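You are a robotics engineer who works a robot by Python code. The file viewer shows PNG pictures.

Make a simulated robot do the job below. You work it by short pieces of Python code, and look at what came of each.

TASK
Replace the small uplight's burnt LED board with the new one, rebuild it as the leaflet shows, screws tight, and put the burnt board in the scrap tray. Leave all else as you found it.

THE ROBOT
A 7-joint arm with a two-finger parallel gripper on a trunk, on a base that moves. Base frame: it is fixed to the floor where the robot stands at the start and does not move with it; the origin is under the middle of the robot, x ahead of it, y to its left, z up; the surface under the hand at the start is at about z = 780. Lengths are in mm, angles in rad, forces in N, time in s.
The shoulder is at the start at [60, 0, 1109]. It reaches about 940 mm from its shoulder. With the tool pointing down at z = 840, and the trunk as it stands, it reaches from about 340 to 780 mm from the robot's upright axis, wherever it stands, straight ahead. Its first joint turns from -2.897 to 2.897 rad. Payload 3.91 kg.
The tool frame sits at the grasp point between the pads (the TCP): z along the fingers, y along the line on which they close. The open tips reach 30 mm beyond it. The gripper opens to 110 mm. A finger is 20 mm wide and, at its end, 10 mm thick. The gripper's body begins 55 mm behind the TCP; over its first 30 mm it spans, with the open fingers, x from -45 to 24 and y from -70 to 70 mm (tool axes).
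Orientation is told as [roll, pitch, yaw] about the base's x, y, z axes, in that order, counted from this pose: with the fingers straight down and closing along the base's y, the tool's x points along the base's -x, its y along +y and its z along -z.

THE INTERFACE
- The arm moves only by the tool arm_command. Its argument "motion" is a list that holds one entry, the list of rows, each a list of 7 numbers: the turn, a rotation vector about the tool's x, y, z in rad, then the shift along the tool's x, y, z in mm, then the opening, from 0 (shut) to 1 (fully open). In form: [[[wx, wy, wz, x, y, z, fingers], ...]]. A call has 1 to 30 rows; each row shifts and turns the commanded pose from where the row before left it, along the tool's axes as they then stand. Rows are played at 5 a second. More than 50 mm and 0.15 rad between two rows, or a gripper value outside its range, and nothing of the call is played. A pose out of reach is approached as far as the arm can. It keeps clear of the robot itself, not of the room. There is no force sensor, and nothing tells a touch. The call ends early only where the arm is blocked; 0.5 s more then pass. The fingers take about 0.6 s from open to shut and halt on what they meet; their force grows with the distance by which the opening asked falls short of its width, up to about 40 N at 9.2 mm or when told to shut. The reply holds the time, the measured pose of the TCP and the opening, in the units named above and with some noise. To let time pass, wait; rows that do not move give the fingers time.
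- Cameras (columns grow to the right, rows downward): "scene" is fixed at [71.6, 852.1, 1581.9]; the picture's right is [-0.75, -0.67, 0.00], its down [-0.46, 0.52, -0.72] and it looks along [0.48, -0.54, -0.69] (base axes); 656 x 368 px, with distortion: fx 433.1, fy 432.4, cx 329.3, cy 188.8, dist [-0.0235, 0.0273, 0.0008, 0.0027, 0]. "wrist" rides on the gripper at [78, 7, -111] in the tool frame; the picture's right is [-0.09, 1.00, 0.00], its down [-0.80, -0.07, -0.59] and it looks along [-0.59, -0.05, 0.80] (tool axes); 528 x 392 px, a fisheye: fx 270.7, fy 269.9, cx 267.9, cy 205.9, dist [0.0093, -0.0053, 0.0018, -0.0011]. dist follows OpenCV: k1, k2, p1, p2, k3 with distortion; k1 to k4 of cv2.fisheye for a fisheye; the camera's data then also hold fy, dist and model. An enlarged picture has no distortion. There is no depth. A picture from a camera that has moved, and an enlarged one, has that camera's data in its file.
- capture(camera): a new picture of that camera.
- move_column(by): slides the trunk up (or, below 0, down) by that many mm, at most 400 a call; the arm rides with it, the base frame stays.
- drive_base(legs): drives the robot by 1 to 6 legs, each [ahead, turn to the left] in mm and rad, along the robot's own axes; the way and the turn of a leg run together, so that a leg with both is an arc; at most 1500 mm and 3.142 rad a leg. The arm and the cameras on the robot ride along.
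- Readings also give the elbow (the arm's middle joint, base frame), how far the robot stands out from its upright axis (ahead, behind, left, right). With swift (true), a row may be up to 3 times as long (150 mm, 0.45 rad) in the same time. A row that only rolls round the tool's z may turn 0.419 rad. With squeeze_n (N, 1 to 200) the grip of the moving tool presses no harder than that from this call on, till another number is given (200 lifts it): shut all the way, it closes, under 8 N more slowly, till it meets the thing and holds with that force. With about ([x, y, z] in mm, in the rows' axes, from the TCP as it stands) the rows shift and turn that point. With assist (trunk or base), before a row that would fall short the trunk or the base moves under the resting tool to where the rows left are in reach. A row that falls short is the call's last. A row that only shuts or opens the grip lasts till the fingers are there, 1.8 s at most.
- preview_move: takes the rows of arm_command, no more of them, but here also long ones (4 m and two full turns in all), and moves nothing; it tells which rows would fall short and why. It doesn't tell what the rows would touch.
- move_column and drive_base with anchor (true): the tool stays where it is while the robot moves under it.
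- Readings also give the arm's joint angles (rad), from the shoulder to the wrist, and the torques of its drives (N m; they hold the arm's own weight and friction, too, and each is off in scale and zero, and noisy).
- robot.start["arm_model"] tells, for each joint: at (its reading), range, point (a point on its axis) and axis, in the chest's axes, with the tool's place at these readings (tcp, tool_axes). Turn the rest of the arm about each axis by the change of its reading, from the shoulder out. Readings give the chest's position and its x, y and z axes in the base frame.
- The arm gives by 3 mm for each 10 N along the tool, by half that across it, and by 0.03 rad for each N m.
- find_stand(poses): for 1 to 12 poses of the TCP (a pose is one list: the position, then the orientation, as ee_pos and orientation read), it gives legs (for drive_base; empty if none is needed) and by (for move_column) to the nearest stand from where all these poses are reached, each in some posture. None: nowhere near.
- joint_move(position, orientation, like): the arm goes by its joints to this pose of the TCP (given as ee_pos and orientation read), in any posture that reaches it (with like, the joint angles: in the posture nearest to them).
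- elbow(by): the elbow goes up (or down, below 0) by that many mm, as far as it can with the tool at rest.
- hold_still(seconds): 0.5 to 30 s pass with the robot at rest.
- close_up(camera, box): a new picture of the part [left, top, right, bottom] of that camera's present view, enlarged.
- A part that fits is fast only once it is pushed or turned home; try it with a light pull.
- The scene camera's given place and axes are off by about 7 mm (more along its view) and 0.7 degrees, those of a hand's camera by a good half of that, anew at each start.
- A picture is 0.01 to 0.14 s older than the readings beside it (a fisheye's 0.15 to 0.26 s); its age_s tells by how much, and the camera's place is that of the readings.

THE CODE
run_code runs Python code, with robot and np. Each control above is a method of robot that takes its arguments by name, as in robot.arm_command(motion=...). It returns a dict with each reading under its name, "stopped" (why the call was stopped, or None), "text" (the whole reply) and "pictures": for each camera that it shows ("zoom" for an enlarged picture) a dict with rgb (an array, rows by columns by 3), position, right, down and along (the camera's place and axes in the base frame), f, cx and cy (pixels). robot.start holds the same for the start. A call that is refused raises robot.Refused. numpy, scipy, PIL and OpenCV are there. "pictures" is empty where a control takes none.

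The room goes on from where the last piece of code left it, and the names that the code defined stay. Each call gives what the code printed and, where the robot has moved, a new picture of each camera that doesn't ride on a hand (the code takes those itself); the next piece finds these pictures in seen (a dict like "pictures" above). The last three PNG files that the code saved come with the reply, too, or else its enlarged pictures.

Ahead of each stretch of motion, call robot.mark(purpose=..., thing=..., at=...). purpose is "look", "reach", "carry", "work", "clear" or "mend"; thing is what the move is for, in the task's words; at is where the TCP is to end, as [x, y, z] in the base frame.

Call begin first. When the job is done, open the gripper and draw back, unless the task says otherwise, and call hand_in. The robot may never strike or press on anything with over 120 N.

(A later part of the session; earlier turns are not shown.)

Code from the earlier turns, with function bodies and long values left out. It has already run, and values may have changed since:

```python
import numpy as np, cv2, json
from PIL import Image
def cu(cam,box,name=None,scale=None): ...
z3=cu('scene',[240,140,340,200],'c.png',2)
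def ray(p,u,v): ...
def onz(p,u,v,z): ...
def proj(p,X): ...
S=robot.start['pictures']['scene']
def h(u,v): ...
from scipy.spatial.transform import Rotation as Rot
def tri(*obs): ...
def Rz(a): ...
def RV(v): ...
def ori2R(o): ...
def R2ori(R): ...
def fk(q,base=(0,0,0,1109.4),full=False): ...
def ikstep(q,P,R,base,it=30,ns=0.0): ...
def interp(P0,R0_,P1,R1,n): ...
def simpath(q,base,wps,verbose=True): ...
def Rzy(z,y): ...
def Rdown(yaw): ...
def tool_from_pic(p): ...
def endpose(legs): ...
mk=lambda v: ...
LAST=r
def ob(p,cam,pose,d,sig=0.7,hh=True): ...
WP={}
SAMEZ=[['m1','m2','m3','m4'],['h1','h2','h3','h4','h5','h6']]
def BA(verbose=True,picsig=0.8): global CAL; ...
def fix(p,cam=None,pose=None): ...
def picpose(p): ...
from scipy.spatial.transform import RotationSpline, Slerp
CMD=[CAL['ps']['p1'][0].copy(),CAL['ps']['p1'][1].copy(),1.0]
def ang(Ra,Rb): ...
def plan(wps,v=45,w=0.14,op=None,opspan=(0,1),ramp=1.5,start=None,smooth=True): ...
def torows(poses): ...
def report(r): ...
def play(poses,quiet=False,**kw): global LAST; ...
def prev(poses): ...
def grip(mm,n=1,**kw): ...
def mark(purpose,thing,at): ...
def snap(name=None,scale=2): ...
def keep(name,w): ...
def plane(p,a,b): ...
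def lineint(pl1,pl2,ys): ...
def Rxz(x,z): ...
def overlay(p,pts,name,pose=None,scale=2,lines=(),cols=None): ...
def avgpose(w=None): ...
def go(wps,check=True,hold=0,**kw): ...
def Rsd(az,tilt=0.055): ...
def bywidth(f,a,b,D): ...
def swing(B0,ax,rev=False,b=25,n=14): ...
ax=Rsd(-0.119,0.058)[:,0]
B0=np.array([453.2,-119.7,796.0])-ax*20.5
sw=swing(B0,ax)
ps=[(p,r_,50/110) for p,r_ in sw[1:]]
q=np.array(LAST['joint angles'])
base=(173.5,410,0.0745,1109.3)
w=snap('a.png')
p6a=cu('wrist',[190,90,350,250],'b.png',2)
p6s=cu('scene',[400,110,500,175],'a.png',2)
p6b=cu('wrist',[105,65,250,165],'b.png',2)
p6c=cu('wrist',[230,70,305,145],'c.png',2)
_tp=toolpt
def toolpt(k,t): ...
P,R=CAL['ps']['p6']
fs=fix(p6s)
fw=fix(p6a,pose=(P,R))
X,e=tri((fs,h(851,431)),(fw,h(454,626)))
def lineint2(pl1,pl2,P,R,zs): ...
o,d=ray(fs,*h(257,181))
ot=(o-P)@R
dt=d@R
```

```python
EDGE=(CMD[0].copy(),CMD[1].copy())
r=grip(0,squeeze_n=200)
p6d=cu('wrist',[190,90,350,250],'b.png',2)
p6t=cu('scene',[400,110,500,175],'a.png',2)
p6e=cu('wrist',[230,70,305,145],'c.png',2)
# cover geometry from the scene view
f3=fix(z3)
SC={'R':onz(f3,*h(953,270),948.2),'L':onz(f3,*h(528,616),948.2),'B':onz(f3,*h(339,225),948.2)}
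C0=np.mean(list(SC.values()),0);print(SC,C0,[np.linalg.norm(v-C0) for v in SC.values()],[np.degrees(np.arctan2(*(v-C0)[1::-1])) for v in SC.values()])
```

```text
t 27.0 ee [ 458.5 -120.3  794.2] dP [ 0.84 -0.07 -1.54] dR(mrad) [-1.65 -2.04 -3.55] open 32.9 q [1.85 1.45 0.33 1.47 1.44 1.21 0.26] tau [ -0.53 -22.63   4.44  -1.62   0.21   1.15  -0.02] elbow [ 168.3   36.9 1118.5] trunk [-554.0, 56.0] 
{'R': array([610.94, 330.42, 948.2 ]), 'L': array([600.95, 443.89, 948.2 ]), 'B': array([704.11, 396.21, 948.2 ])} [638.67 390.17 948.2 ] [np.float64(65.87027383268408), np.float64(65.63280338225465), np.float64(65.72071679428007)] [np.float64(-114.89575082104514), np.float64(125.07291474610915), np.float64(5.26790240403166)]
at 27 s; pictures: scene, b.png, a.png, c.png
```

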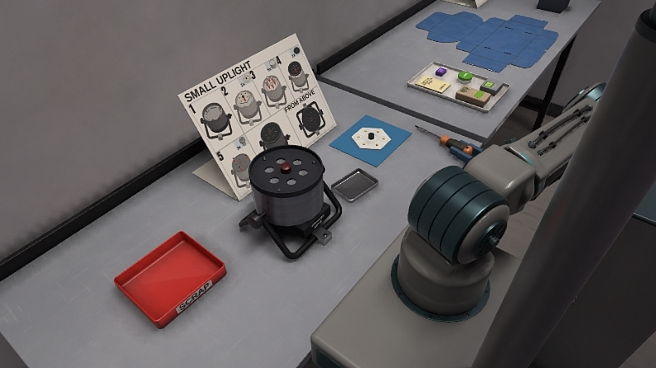

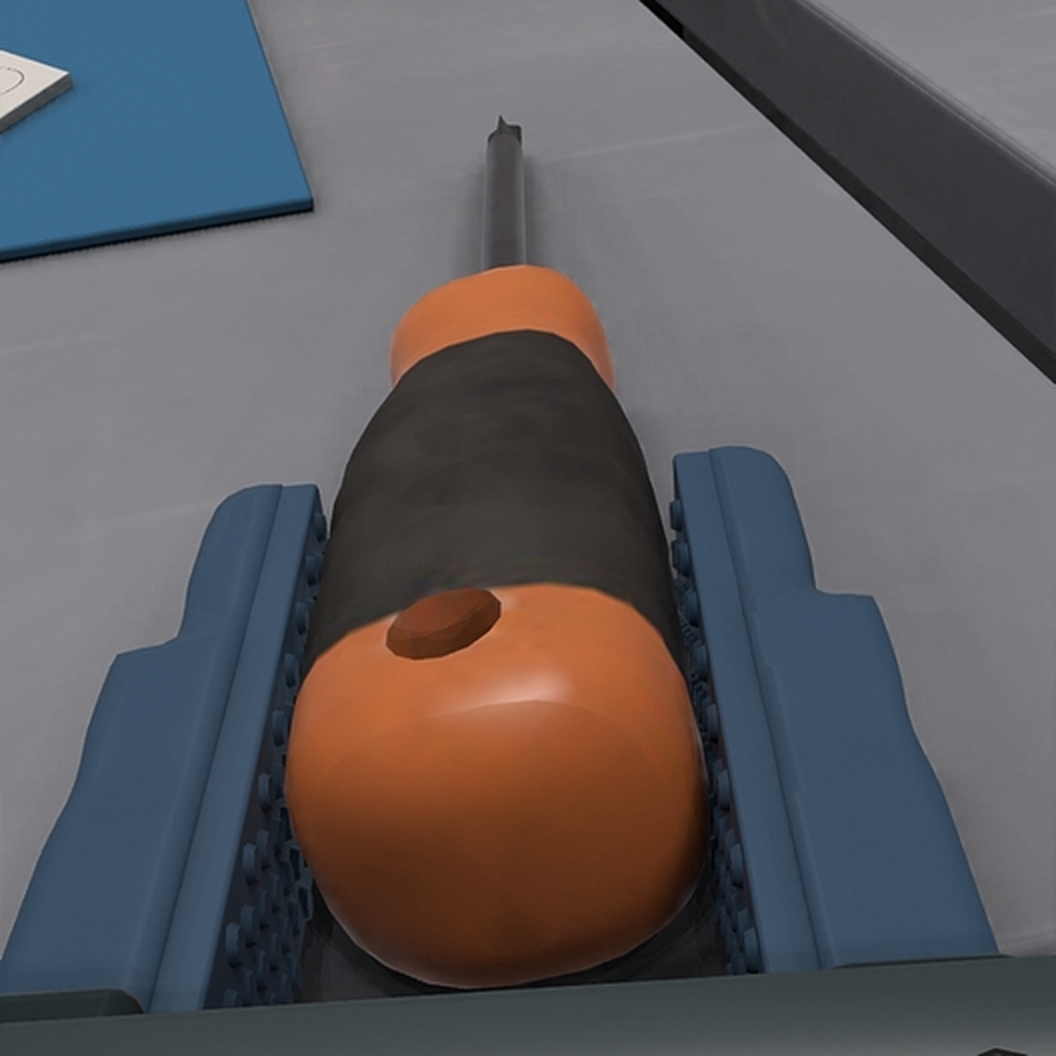

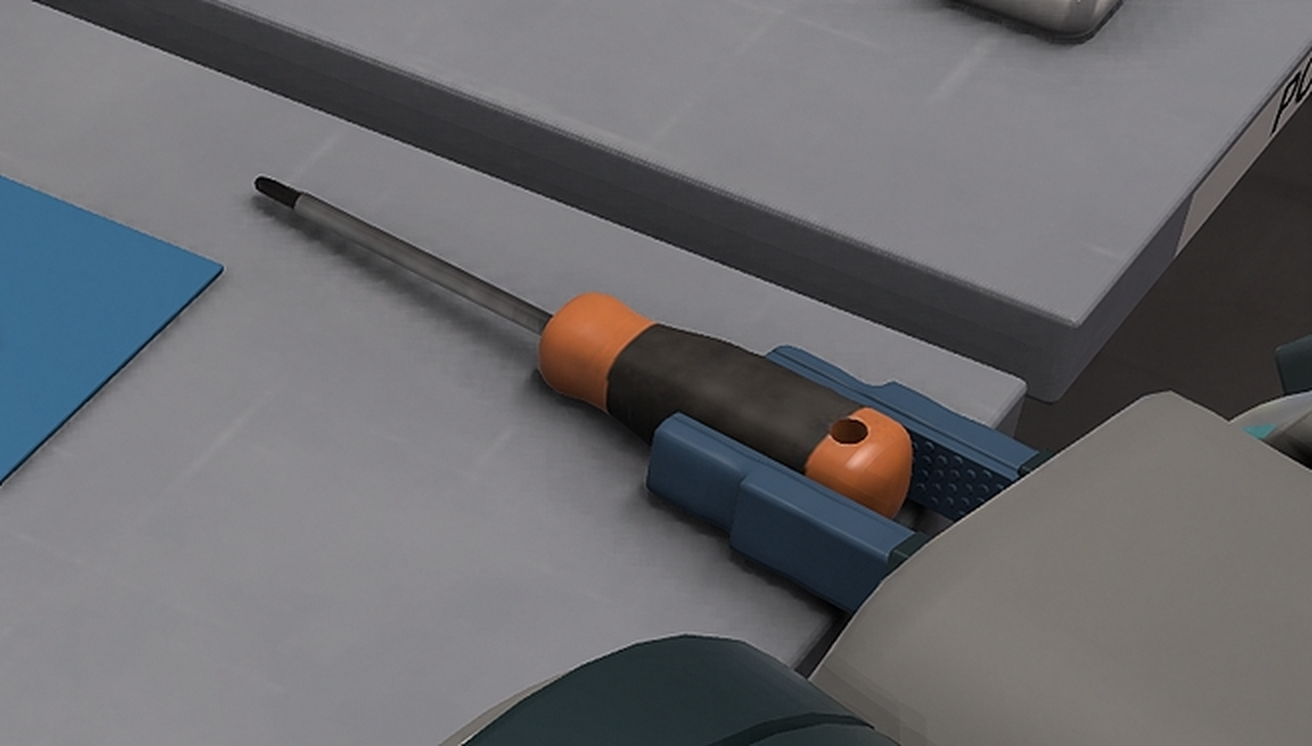

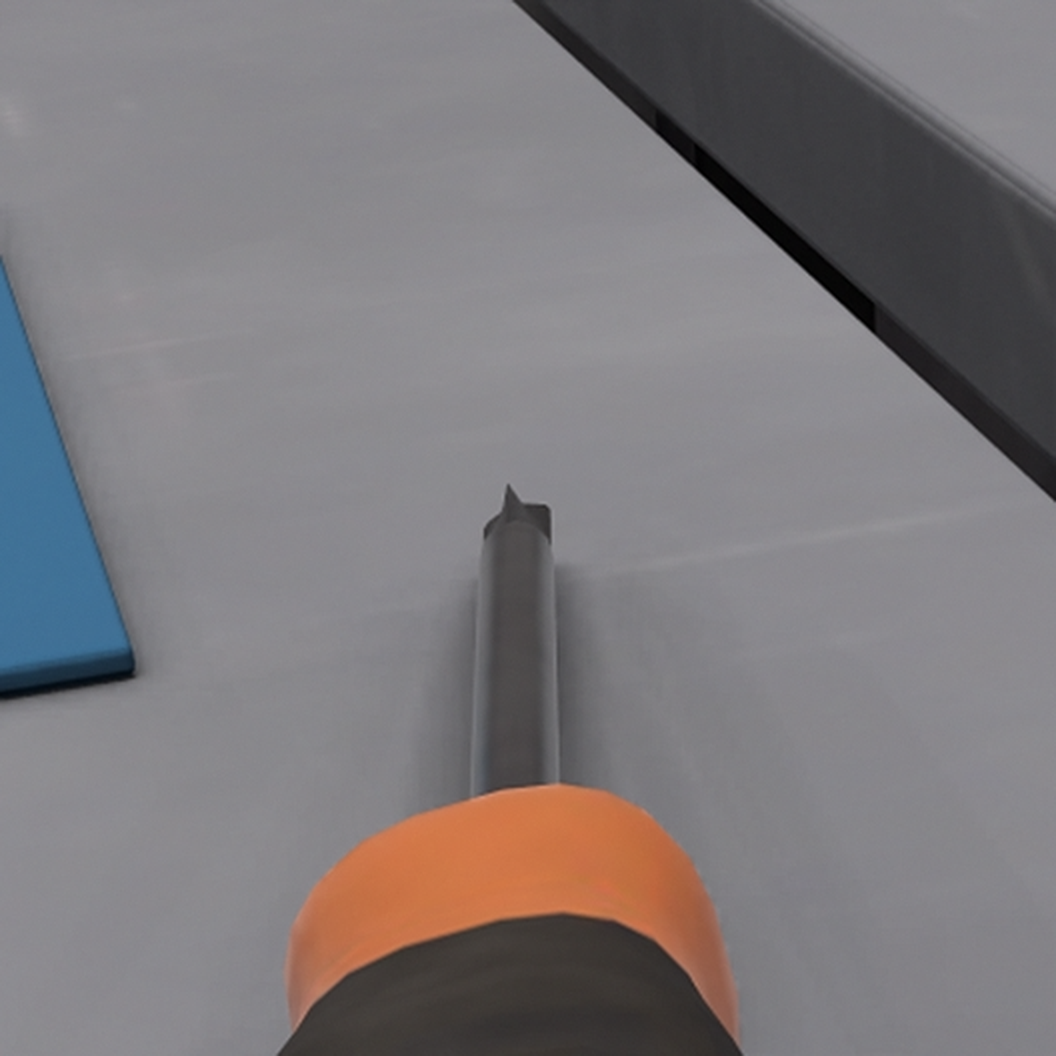

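```python
TIP=np.array([0.5,-0.3,183.0])
def tcp_for(tip,R): return np.array(tip,float)-R@TIP
yaw0=-2.95
Rh=Rdown(yaw0);tgt=tcp_for(SC['R']+[0,0,14],Rh)
sl=Slerp([0,1],Rot.from_matrix([CMD[1],Rh]))
wps=[(CMD[0]+[0,0,40],CMD[1]),((480,-70,960),sl(0.25).as_matrix()),((540,110,1130),sl(0.65).as_matrix()),((600,290,1180),Rh),(tgt,Rh)]
ps=plan(wps);print(len(ps),prev(ps));print(np.array([p+r_@TIP for p,r_,_ in ps]).round())
simpath(np.array(LAST['joint angles']),base,[(str(i),p,r_) for i,(p,r_) in enumerate(wps)])
mark('carry','screwdriver to the first screw',tgt)
r=go(wps,hold=2)
w=snap('a.png');keep('p7',w)
p7a=cu('wrist',[225,65,310,150],'b.png',2)
p7s=cu('scene',[250,125,340,190],'c.png',2)
```

```text
17 every row is in reach
[[ 639. -142.  803.]
 [ 639. -139.  833.]
 [ 642. -123.  853.]
 [ 645. -100.  871.]
 [ 646.  -75.  888.]
 [ 646.  -47.  907.]
 [ 645.  -17.  924.]
 [ 643.   16.  941.]
 [ 640.   51.  956.]
 [ 636.   88.  968.]
 [ 630.  128.  975.]
 [ 624.  168.  982.]
 [ 618.  208.  989.]
 [ 611.  249.  994.]
 [ 601.  291.  997.]
 [ 608.  320.  975.]
 [ 611.  330.  962.]]
0          [1.87 1.35 0.35 1.55 1.44 1.19 0.28] err 0.000 step 0.01 elbow [ 162.   42. 1158.] wrist [254. -96. 848.]
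1          [1.75 0.82 0.3  1.92 1.43 0.91 0.44] err 0.000 step 0.04 elbow [ 212.  113. 1343.] wrist [ 294.  -57. 1046.]
2          [1.25 0.07 0.2  2.15 0.66 0.72 1.6 ] err 0.000 step 0.12 elbow [ 264.  360. 1486.] wrist [ 436.  111. 1307.]
3          [ 0.87  0.04  0.48  1.94 -0.02  1.17  2.64] err 0.000 step 0.09 elbow [ 279.  393. 1488.] wrist [ 600.  290. 1385.]
4          [ 0.73  0.07  0.45  2.01 -0.03  1.07  2.77] err 0.000 step 0.01 elbow [ 291.  391. 1486.] wrist [ 610.  330. 1350.]
t 30.9 ee [ 610.1  331.8 1144.2] dP [-0.41  1.77 -1.  ] dR(mrad) [-0.41 -3.14 -2.  ] open 32.9 q [ 0.81  0.07  0.55  2.02 -0.04  1.06  2.78] tau [  0.26 -10.31  -0.15  -6.96   0.05  -0.08   0.03] elbow [ 291.9  391.  1487.3] trunk [-554.0, 56.0] 
pic pose - cmd [-0.11  0.45 -0.06] [-0.04 -2.33 -1.97]
at 31 s; pictures: scene, a.png, b.png, c.png
```

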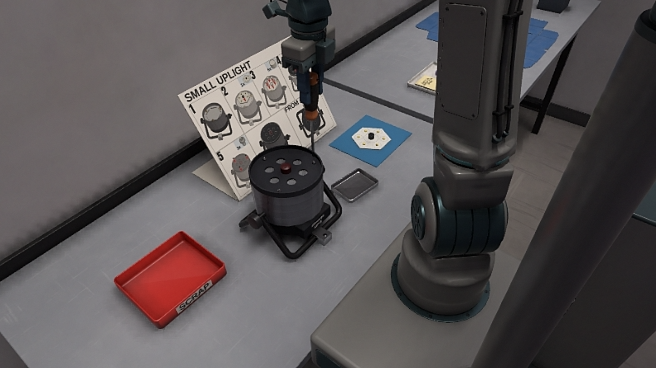

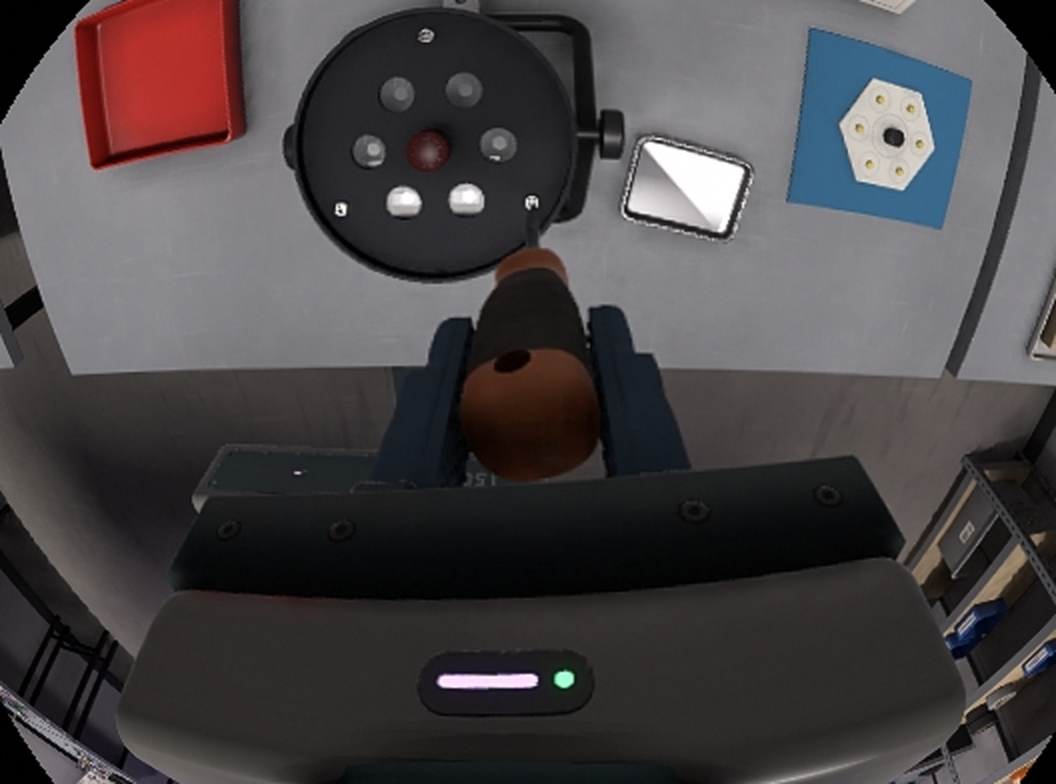

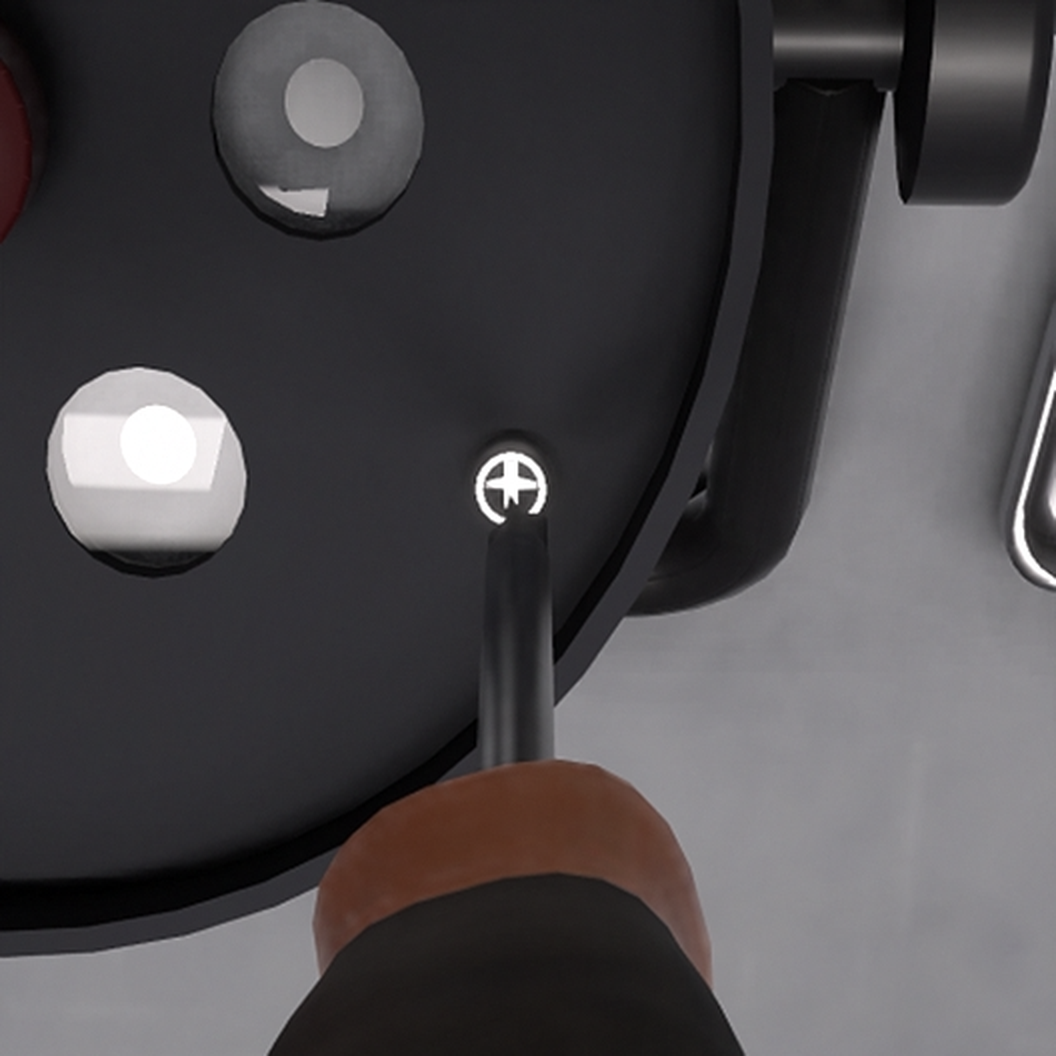

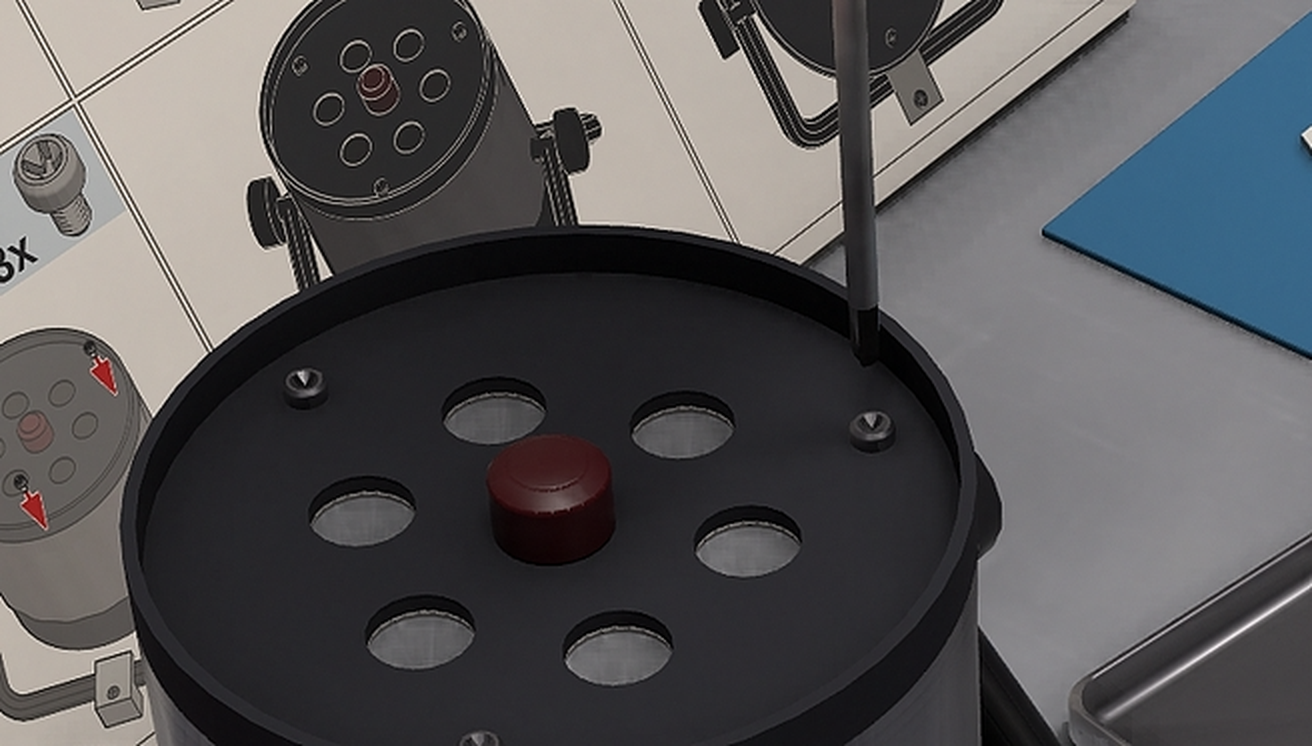

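```python
p7b=cu('wrist',[140,0,290,150],'a.png',2)
p7c=cu('wrist',[385,5,495,120],'b.png',2)
p7t=cu('scene',[260,0,360,130],'c.png',2)
```

```text
at 31 s; pictures: a.png, b.png, c.png
```

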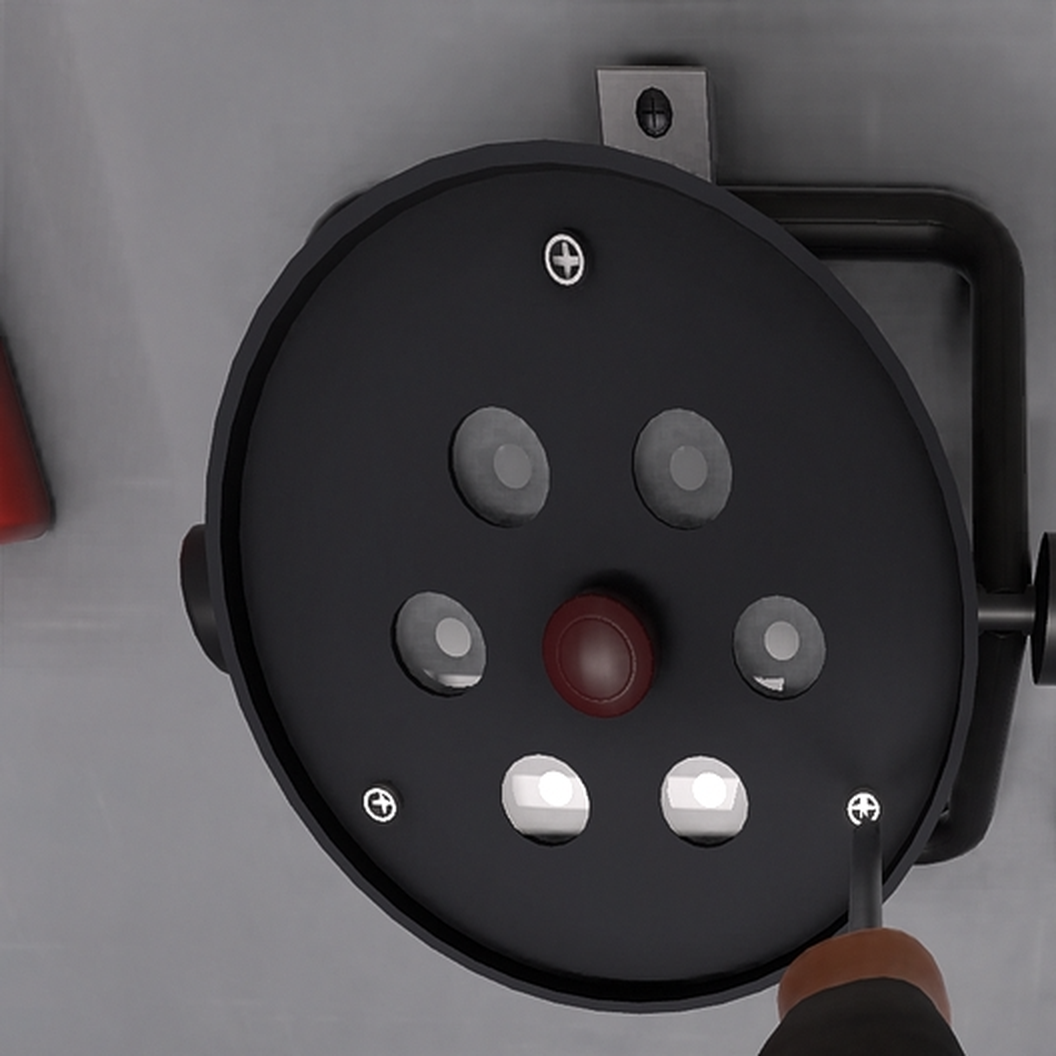

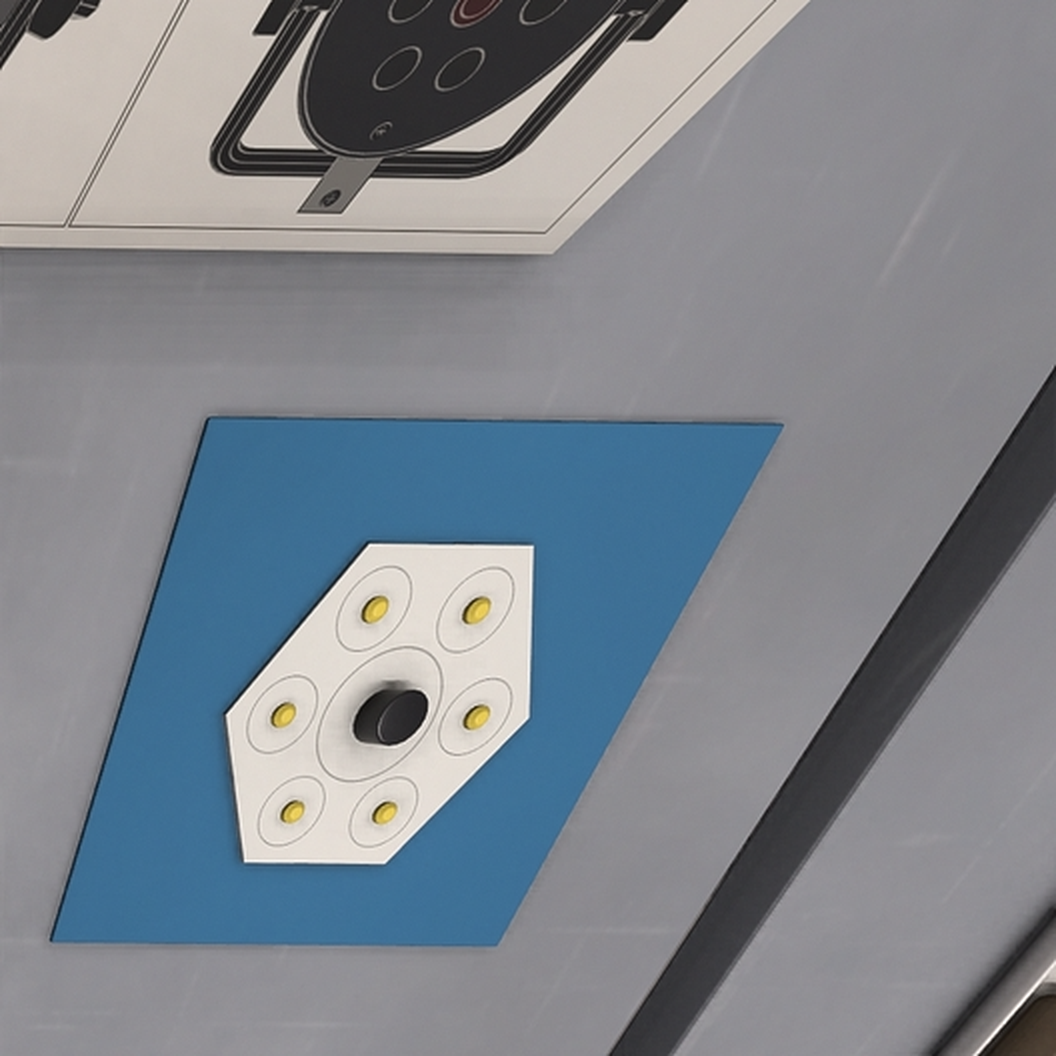

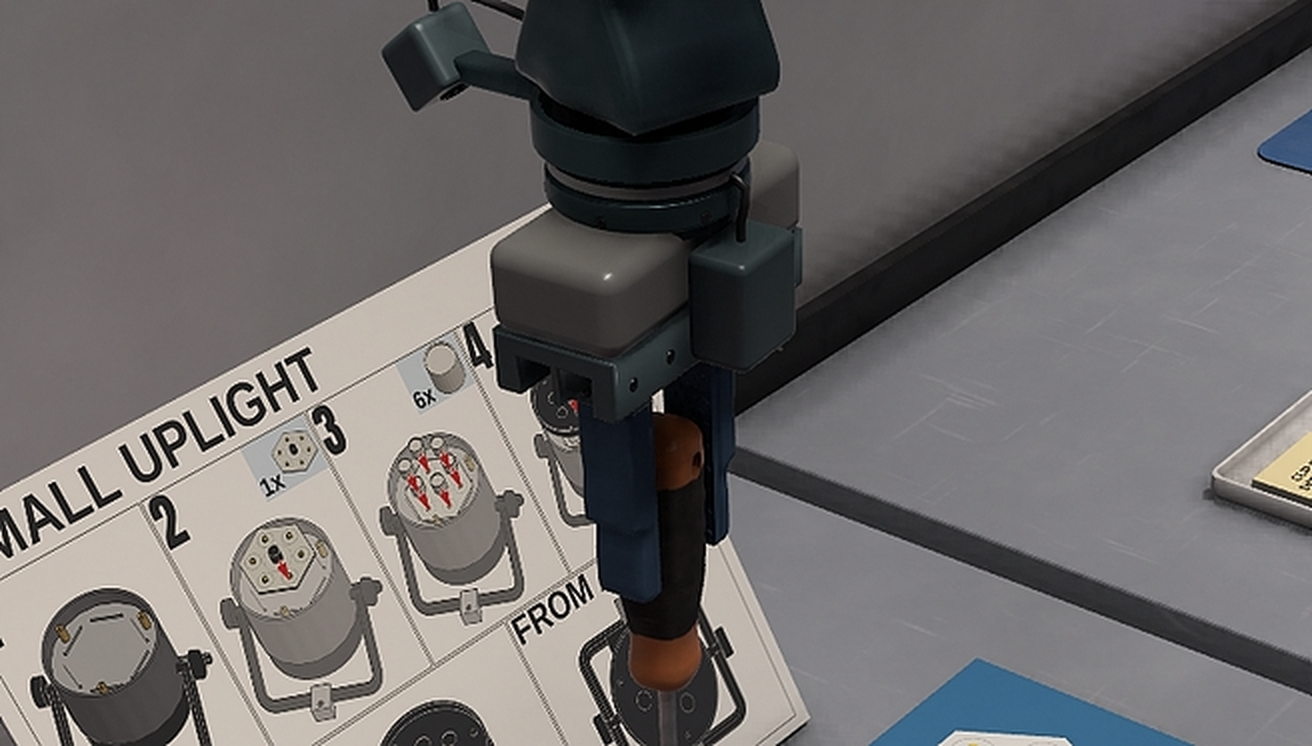

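```python
_tp2=toolpt
def toolpt(k,t):
    if k[2] in 'AB': v=_tp2('T_'+k[2].lower()+k[3],t);v[0]*=-1;return v
    return _tp2(k,t)
ob(p7b,'w','p7',dict(sB=(565,259),sL=(380,805),sR=(864,807)),0.7);ob(p7a,'w','p7',dict(sR=(511,488)),1.0)
ob(z3,'s',None,dict(sB=(339,225)),1)
ob(p7c,'w','p7',dict(m4=(208,418),m1=(784,424),m2=(498,946),m3=(52,941),h6=(370,544),h1=(535,545),h2=(530,716),h3=(385,864),h4=(244,862),h5=(226,714)))
ob(p7t,'s','p7',{'T_A-':(633,385),'T_B-':(671,357)},0.7)
SAMEZ.append(['sB','sL','sR'])
BA()
P,R=CAL['ps']['p7'];fs=fix(p7s);fw=fix(p7a,pose=(P,R));ft=fix(p7t)
print('true-cmd',P-CMD[0],1000*Rot.from_matrix(R@CMD[1].T).as_rotvec())
print(lineint2(plane(fw,(517,540),(517,765)),plane(fs,(850,0),(863,310)),P,R,[0,80,183]))
o,d=ray(fs,*h(866,366));n,c=plane(fw,(517,540),(517,765));X=o+d*(c-n@o)/(n@d);print('tip',X,(X-P)@R,X-WP['sR'])
def bright(p,name,scale=2,g=0.55,crop=None):
    im=(255*(p['rgb']/255.)**g).astype(np.uint8)
    if crop: im=im[crop[1]:crop[3],crop[0]:crop[2]]
    Image.fromarray(im).resize((im.shape[1]*scale,im.shape[0]*scale),Image.LANCZOS).save(name)
def topview(p,c,half=8,res=25,pose=None,g=0.7):
    f=fix(p,pose=pose);n=int(2*half*res);a=(np.arange(n)-n/2+.5)/res
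    X=np.stack([c[0]-a[:,None]+0*a[None,:],c[1]-a[None,:]+0*a[:,None],np.full((n,n),c[2])],-1).reshape(-1,3)
    uv=proj(f,X).reshape(n,n,2).astype(np.float32)
    im=cv2.remap(p['rgb'],uv[...,0],uv[...,1],cv2.INTER_CUBIC);return (255*(im/255.)**g).astype(np.uint8)
def wzoom(X,size=70,pose=None):
    w=snap();uv=proj(fix(w,pose=pose),X)[0];u=np.clip(uv[0],size/2,528-size/2);v=np.clip(uv[1],size/2,392-size/2)
    return cu('wrist',[float(u-size/2),float(v-size/2),float(u+size/2),float(v+size/2)])
ims=[topview(wzoom(WP[k],60),WP[k],pose=(P,R)) for k in ('sR','sL','sB')]
Image.fromarray(np.hstack(ims)).save('a.png')
zt=cu('scene',[295,135,335,175]);bright(zt,'b.png')
```

```text
cost 44.064115995768816 
scene [  1.4   -0.23  -7.86   5.43 -12.84  13.78] [1.34 1.09 1.19 0.78 0.88 1.05] 
wrist [ 0.06  1.41 -2.01  2.34 -0.77  2.39] [0.41 0.31 0.61 0.65 0.9  1.11] 
nom [ 0.07 -0.01 -0.06 -0.44 -0.14 -0.44] 
tool [ 23.01  45.57  25.04 -63.99  24.46   6.43 -87.85   5.59  71.18 -48.55   9.45  29.44]
p1 [-0.96 -2.15  0.35 -0.5   0.33 -0.06]
p3 [ 0.28  0.71  0.65  0.34  0.62 -0.86]
p6 [-0.52  0.56 -0.12 -1.65  0.5  -1.15]
p7 [ 0.34 -2.11  0.58 -0.5  -0.18  0.23]
start [ 0.57  0.68  0.5  -0.32  0.2  -1.13]
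corner [ 441.98 -207.33  778.32] [1.12 1.55 1.9 ]
h1 [754.88 -25.66 785.48] [0.51 0.51 0.61]
h2 [706.02 -60.01 785.47] [0.5  0.51 0.61]
h3 [651.52 -34.79 785.42] [0.48 0.5  0.61]
h4 [646.25  24.79 785.44] [0.45 0.47 0.61]
h5 [695.07  59.16 785.46] [0.46 0.46 0.61]
h6 [749.37  33.86 785.47] [0.5  0.51 0.61]
leaf [788.43 435.95 784.26] [1.39 1.26 1.37]
m1 [793.61 -92.09 782.17] [0.56 0.57 0.61]
m2 [ 624.71 -107.16  782.16] [0.5  0.52 0.6 ]
m3 [607.4   91.53 782.16] [0.43 0.45 0.61]
m4 [775.67 106.64 782.16] [0.49 0.47 0.61]
sB [704.25 396.52 949.25] [0.5  0.5  0.66]
sL [600.69 444.51 949.27] [0.5  0.52 0.66]
sR [611.13 331.   949.26] [0.43 0.45 0.66]
true-cmd [-0.06 -0.35 -0.42] [-0.92 -3.31 -1.77]
[array([1.5, 0.4, 0. ]), array([ 1.62, -0.08, 80.  ]), array([  1.78,  -0.7 , 183.  ])]
tip [612.5  330.52 962.11] [  1.61  -0.71 182.68] [ 1.37 -0.48 12.85]
at 31 s; pictures: a.png, b.png
```

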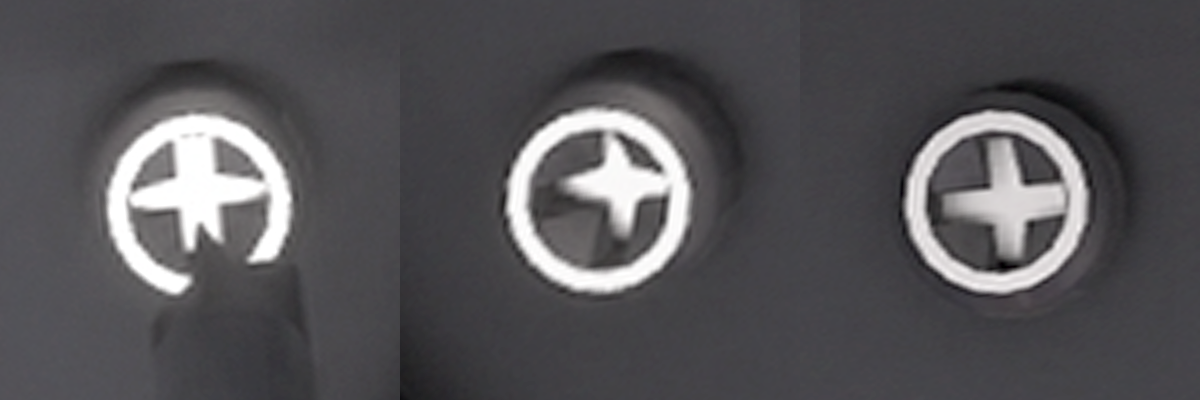

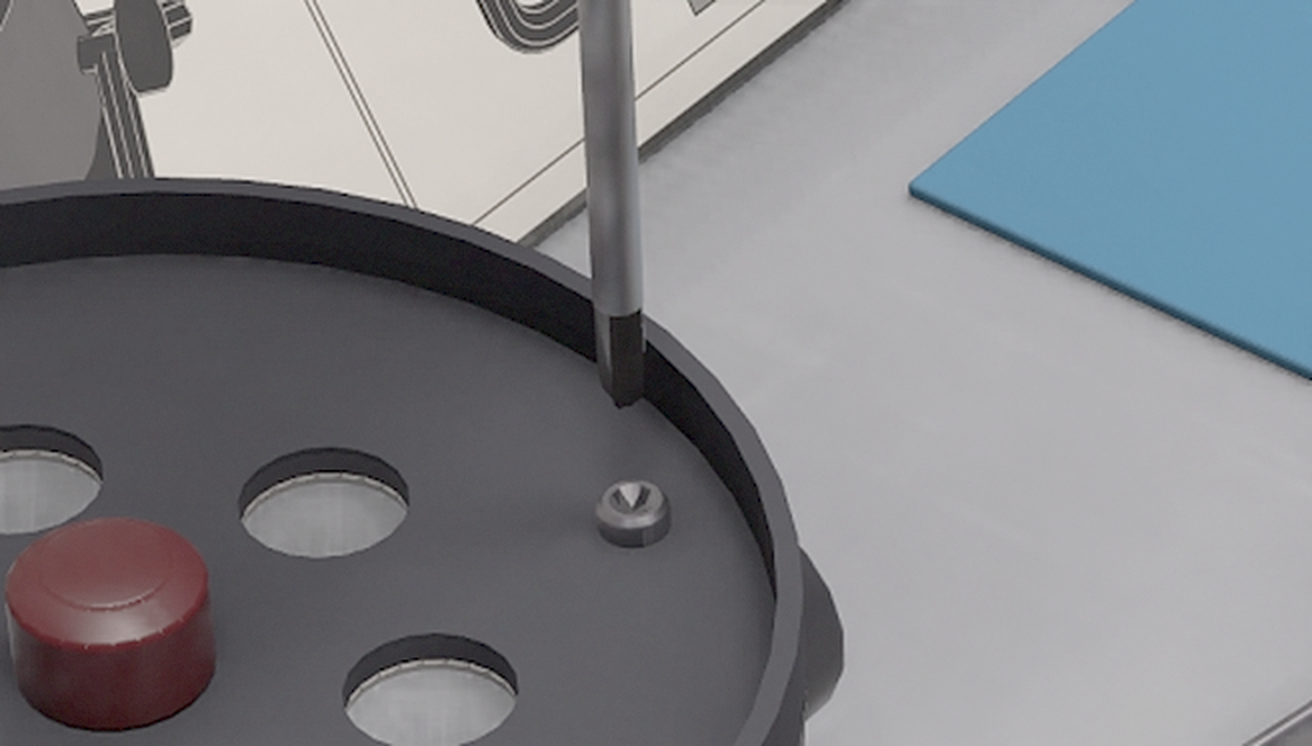

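```python
TIP=np.array([1.6,-0.7,182.7])
for tot in (0.2,0.33,0.5,0.8,-5.7,-5.97,-6.3,-6.6):
    n=int(np.ceil(abs(tot)/0.3));print(tot,robot.preview_move(motion=[[[0,0,tot/n,0,0,0,0]]*n])['text'])
```

```text
0.2 every row is in reach
0.33 every row is in reach
0.5 every row is in reach
0.8 every row is in reach
-5.7 every row is in reach
-5.97 every row is in reach
-6.3 every row is in reach
-6.6 every row is in reach
at 31 s; pictures: scene
```

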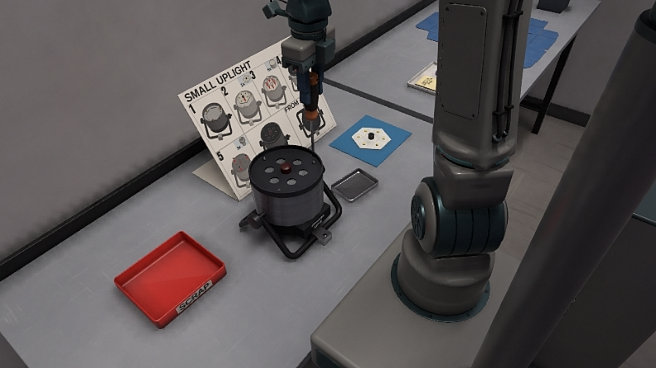

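```python
SC={k:WP['s'+k].copy() for k in 'RLB'}
BIAS=np.array([0.55,-0.5,-0.4])
def tipR(X,yaw): R=Rdown(yaw);return (np.array(X,float)-BIAS-R@TIP,R)
YAW=yaw0-0.31
mark('reach','first screw',tipR(SC['R'],YAW)[0])
r=go([tipR(SC['R']+[0,0,1.5],YAW)],v=8,hold=2)
def szoom(X,size=100):
    uv=proj(fix(S),X)[0];return cu('scene',[float(uv[0]-size/2),float(uv[1]-size*.28),float(uv[0]+size/2),float(uv[1]+size*.28)])
def crop(p,X,half,out=520,pose=None,g=0.6,marks=()):
    f=fix(p,pose=pose);uv=proj(f,X)[0];s=out/(2*half)
    M=np.array([[s,0,out/2-s*uv[0]],[0,s,out/2-s*uv[1]]]);im=cv2.warpAffine(p['rgb'],M,(out,out),flags=cv2.INTER_CUBIC)
    im=(255*(im/255.)**g).astype(np.uint8)
    for m in marks:
        a=M@np.r_[proj(f,m)[0],1];cv2.drawMarker(im,(int(round(a[0])),int(round(a[1]))),(0,255,0),cv2.MARKER_CROSS,9,1)
    return im
def look(X,name='a.png',hs=40,hw=70,marks=()):
    zs=szoom(X);zw=wzoom(X,80);Image.fromarray(np.hstack([crop(zs,X,hs,marks=marks),crop(zw,X,hw,marks=marks)])).save(name);return zs,zw
zs,zw=look(SC['R'],marks=[SC['R']])
P,R=avgpose();print('tip by readings',P+R@TIP-SC['R'])
```

```text
t 32.8 ee [ 609.9  330.6 1132.5] dP [ 0.99 -0.4  -1.36] dR(mrad) [-0.12 -0.99  1.81] open 32.9 q [-0.08  0.08 -0.39  2.04  0.04  1.03  3.  ] tau [  0.14 -10.2   -0.01  -6.82  -0.06   0.02   0.02] elbow [ 297.4  410.4 1488.3] trunk [-554.0, 56.0] 
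tip by readings [ 0.53 -0.17  1.23]
at 33 s; pictures: scene, a.png
```

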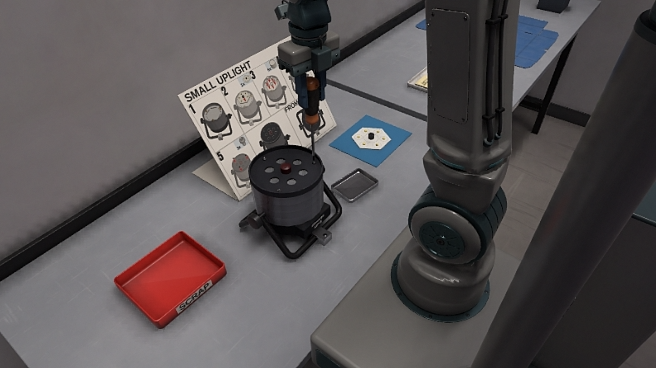

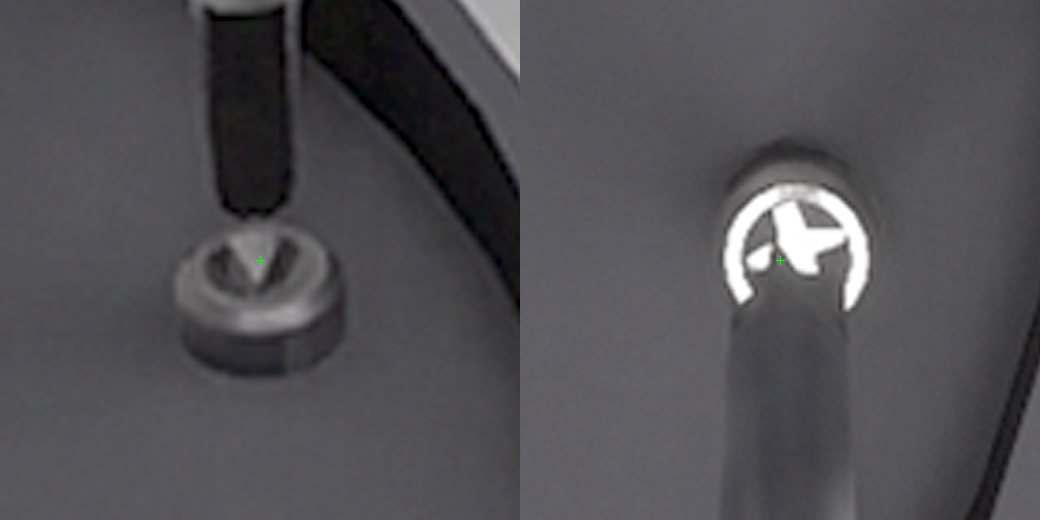

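```python
mark('work','first screw',tipR(SC['R']+[0,0,-6],YAW)[0])
r=go([tipR(SC['R']+[0,0,-6],YAW)],v=4,ramp=0,hold=2)
zs,zw=look(SC['R'],marks=[SC['R']])
P,R=avgpose();print('tip by readings',P+R@TIP-SC['R'])
```

```text
t 33.7 ee [ 608.6  331.1 1127.1] dP [-0.31  0.1   0.74] dR(mrad) [0.12 0.99 1.81] open 32.9 q [-0.08  0.09 -0.39  2.05  0.04  1.01  3.  ] tau [-0.35 -9.25 -0.52 -5.82 -0.07 -0.13  0.12] elbow [ 304.4  410.5 1487.7] trunk [-554.0, 56.0] 
tip by readings [-0.78  0.29 -5.25]
at 34 s; pictures: scene, a.png
```

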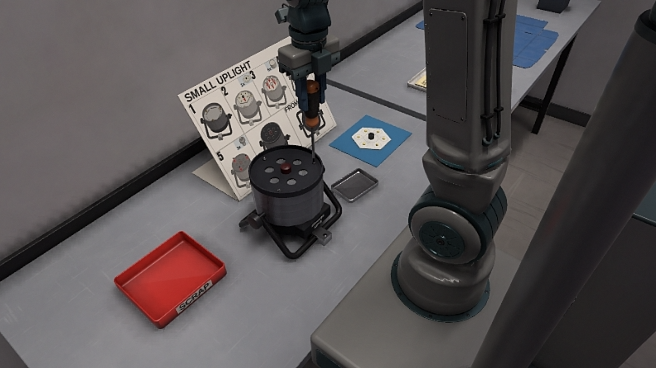

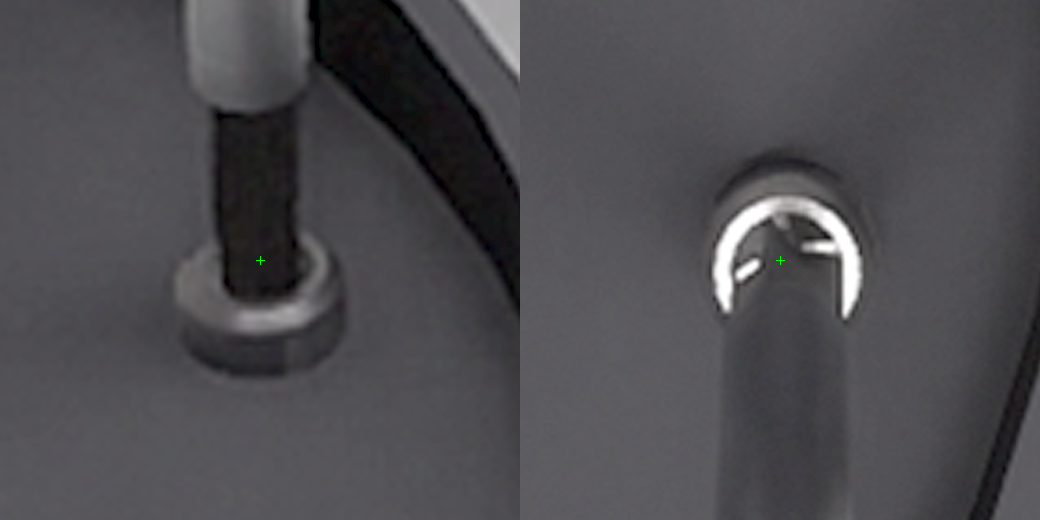

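```python
def turn_poses(X,y0,y1,w,dz=0,ramp=1.0):
    tot=abs(y1-y0);n=max(1,int(np.ceil(tot/w+ramp)))
    while True:
        k=np.arange(n)+.5;vel=np.minimum(1,np.minimum(k+.3,n-k+.3)/(ramp+.6)) if ramp else np.ones(n)
        if (vel/vel.sum()*tot).max()<=w: break
        n+=1
    s=np.cumsum(vel)/vel.sum()
    return [(*tipR(np.array(X)+[0,0,dz*a],y0+(y1-y0)*a),CMD[2]) for a in s]
ps=[(*tipR(SC['R']+[0,0,-7.5],YAW),0)]+turn_poses(SC['R']+[0,0,-7.5],YAW,YAW+1.57,0.145)
r=play(ps+[ps[-1]]*1);YAW+=1.57
zs,zw=look(SC['R'],marks=[SC['R']])
P,R=avgpose();print('tip by readings',P+R@TIP-SC['R'])
try: print(robot.preview_move(motion=[[[0,0,-0.4,0.5,0.3,0.1,0]]*3])['text'])
except Exception as e: print(e)
```

```text
t 36.7 ee [ 611.   329.6 1127.5] dP [-0.08 -0.23  2.64] dR(mrad) [ 0.64 -3.1   1.  ] open 32.9 q [ 0.02  0.09 -0.29  2.04  0.03  1.01  1.44] tau [-0.05 -7.72  0.03 -4.31 -0.27  0.09  0.07] elbow [ 304.7  404.7 1484.7] trunk [-554.0, 56.0] 
tip by readings [ 0.47  0.14 -4.92]
every row is in reach
at 37 s; pictures: scene, a.png
```

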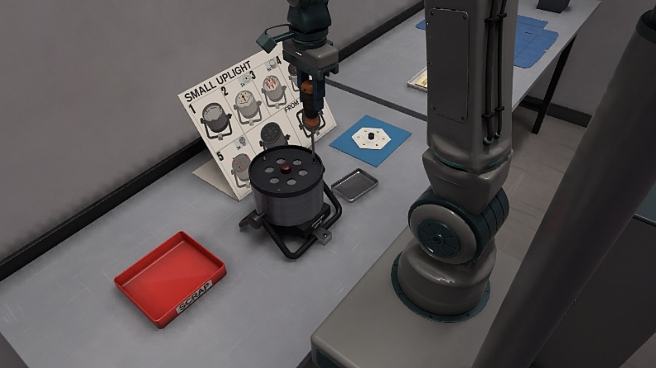

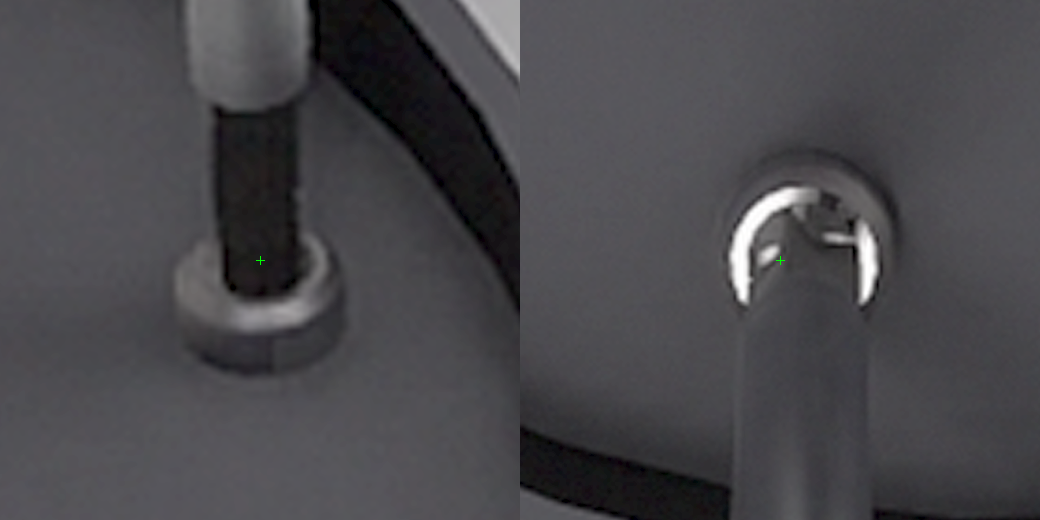

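```python
zs0=zs
ps=turn_poses(SC['R']+[0,0,-7.3],YAW,2.6,0.38,dz=0.5)
print(np.array(torows(ps))[:3])
try:
    r=play(ps+[ps[-1]]);YAW=2.6
except robot.Refused as e: print('refused',e)
zs,zw=look(SC['R'],marks=[SC['R']])
P,R=avgpose();print('tip by readings',P+R@TIP-SC['R'])
```

```text
[[ 0.    0.   -0.18  0.15  0.27 -0.22  0.  ]
 [ 0.    0.   -0.36  0.35  0.52 -0.04  0.  ]
 [ 0.    0.   -0.36  0.35  0.52 -0.04  0.  ]]
t 39.6 ee [ 608.5  331.6 1127.3] dP [-0.35 -0.13  1.74] dR(mrad) [ 2.57 -1.55 -2.  ] open 32.9 q [ 0.26  0.08 -0.04  2.05  0.01  1.01 -2.82] tau [-0.01 -9.04  0.22 -4.13 -0.02 -0.24  0.01] elbow [ 298.9  398.6 1485.1] trunk [-554.0, 56.0] 
tip by readings [-0.45  1.06 -4.34]
at 40 s; pictures: scene, a.png
```

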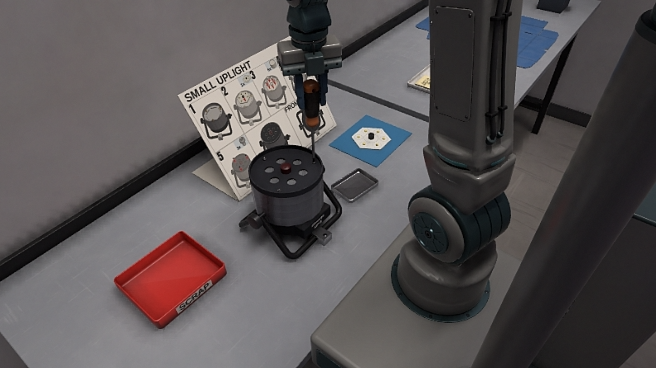

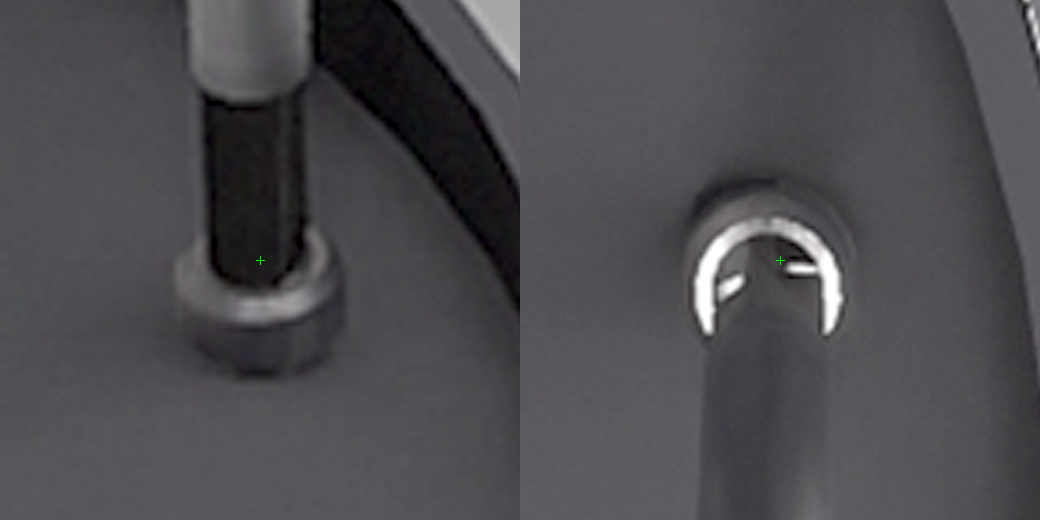

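```python
PITCH=0.8
Hh={'R':0.75,'L':0.,'B':0.}
def cycle(k,y_from,y_to,sgn=1,press=2.3,w=0.40,clear=3.3,lastw=None):
    """lift, roll back to y_from, seat, stroke to y_to. sgn=+1 unscrews"""
    global YAW
    X=SC[k]+[0,0,Hh[k]];up=X+[0,0,-1.7+clear];dn=X+[0,0,-5-press]
    ps=[(*tipR(X+[0,0,-2.5],YAW-sgn*0.02),0),(*tipR(up,YAW-sgn*0.05),0)]
    ps+=turn_poses(up,YAW-sgn*0.05,y_from,0.41,ramp=0.6)
    ps+=[(*tipR(X+[0,0,-1.5],y_from),0),(*tipR(X+[0,0,-5],y_from),0),(*tipR(dn,y_from),0)]
    dz=(y_to-y_from)/2/np.pi*PITCH
    st=turn_poses(dn,y_from,y_to,w,dz=dz,ramp=0.6)
    r=play(ps,quiet=True);r=play(st+[st[-1]],quiet=True);YAW=y_to;Hh[k]+=dz
    return r
SH=[]
def strip(k,tag=''):
    zs=szoom(SC[k]);im=crop(zs,SC[k]+[0,0,3],40,out=320)
    f=fix(zs);uv0=proj(f,SC[k]+[0,0,3])[0]
    for z in range(0,13,2):
        uv=(proj(f,SC[k]+[0,0,z])[0]-uv0)*4+160;cv2.line(im,(int(uv[0]+62),int(round(uv[1]))),(int(uv[0]+75),int(round(uv[1]))),(0,255,0),1);cv2.putText(im,str(z),(int(uv[0]+78),int(uv[1]+4)),0,.4,(0,255,0))
    zw=wzoom(SC[k],80);iw=crop(zw,SC[k],75,out=320)
    cv2.putText(im,f'{k} {Hh[k]:.2f} {tag}',(4,14),0,.5,(255,255,0));SH.append(np.vstack([im,iw]));Image.fromarray(np.hstack(SH[-4:])).save('a.png')
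strip('R')
YHI=2.6;YLO=YHI-1.5*np.pi-0.04
r=cycle('R',YLO,YHI);report(r);strip('R')
```

```text
t 46.4 ee [ 608.7  331.7 1128.5] dP [-0.15 -0.03  2.09] dR(mrad) [-1.57 -8.4  -2.99] open 32.9 q [ 0.29  0.07  0.    2.05  0.    1.01 -2.81] tau [ 0.31 -8.86 -0.16 -4.28 -0.36  0.1   0.05] elbow [ 297.4  400.1 1486.8] trunk [-554.0, 56.0]
at 46 s; pictures: scene, a.png
```

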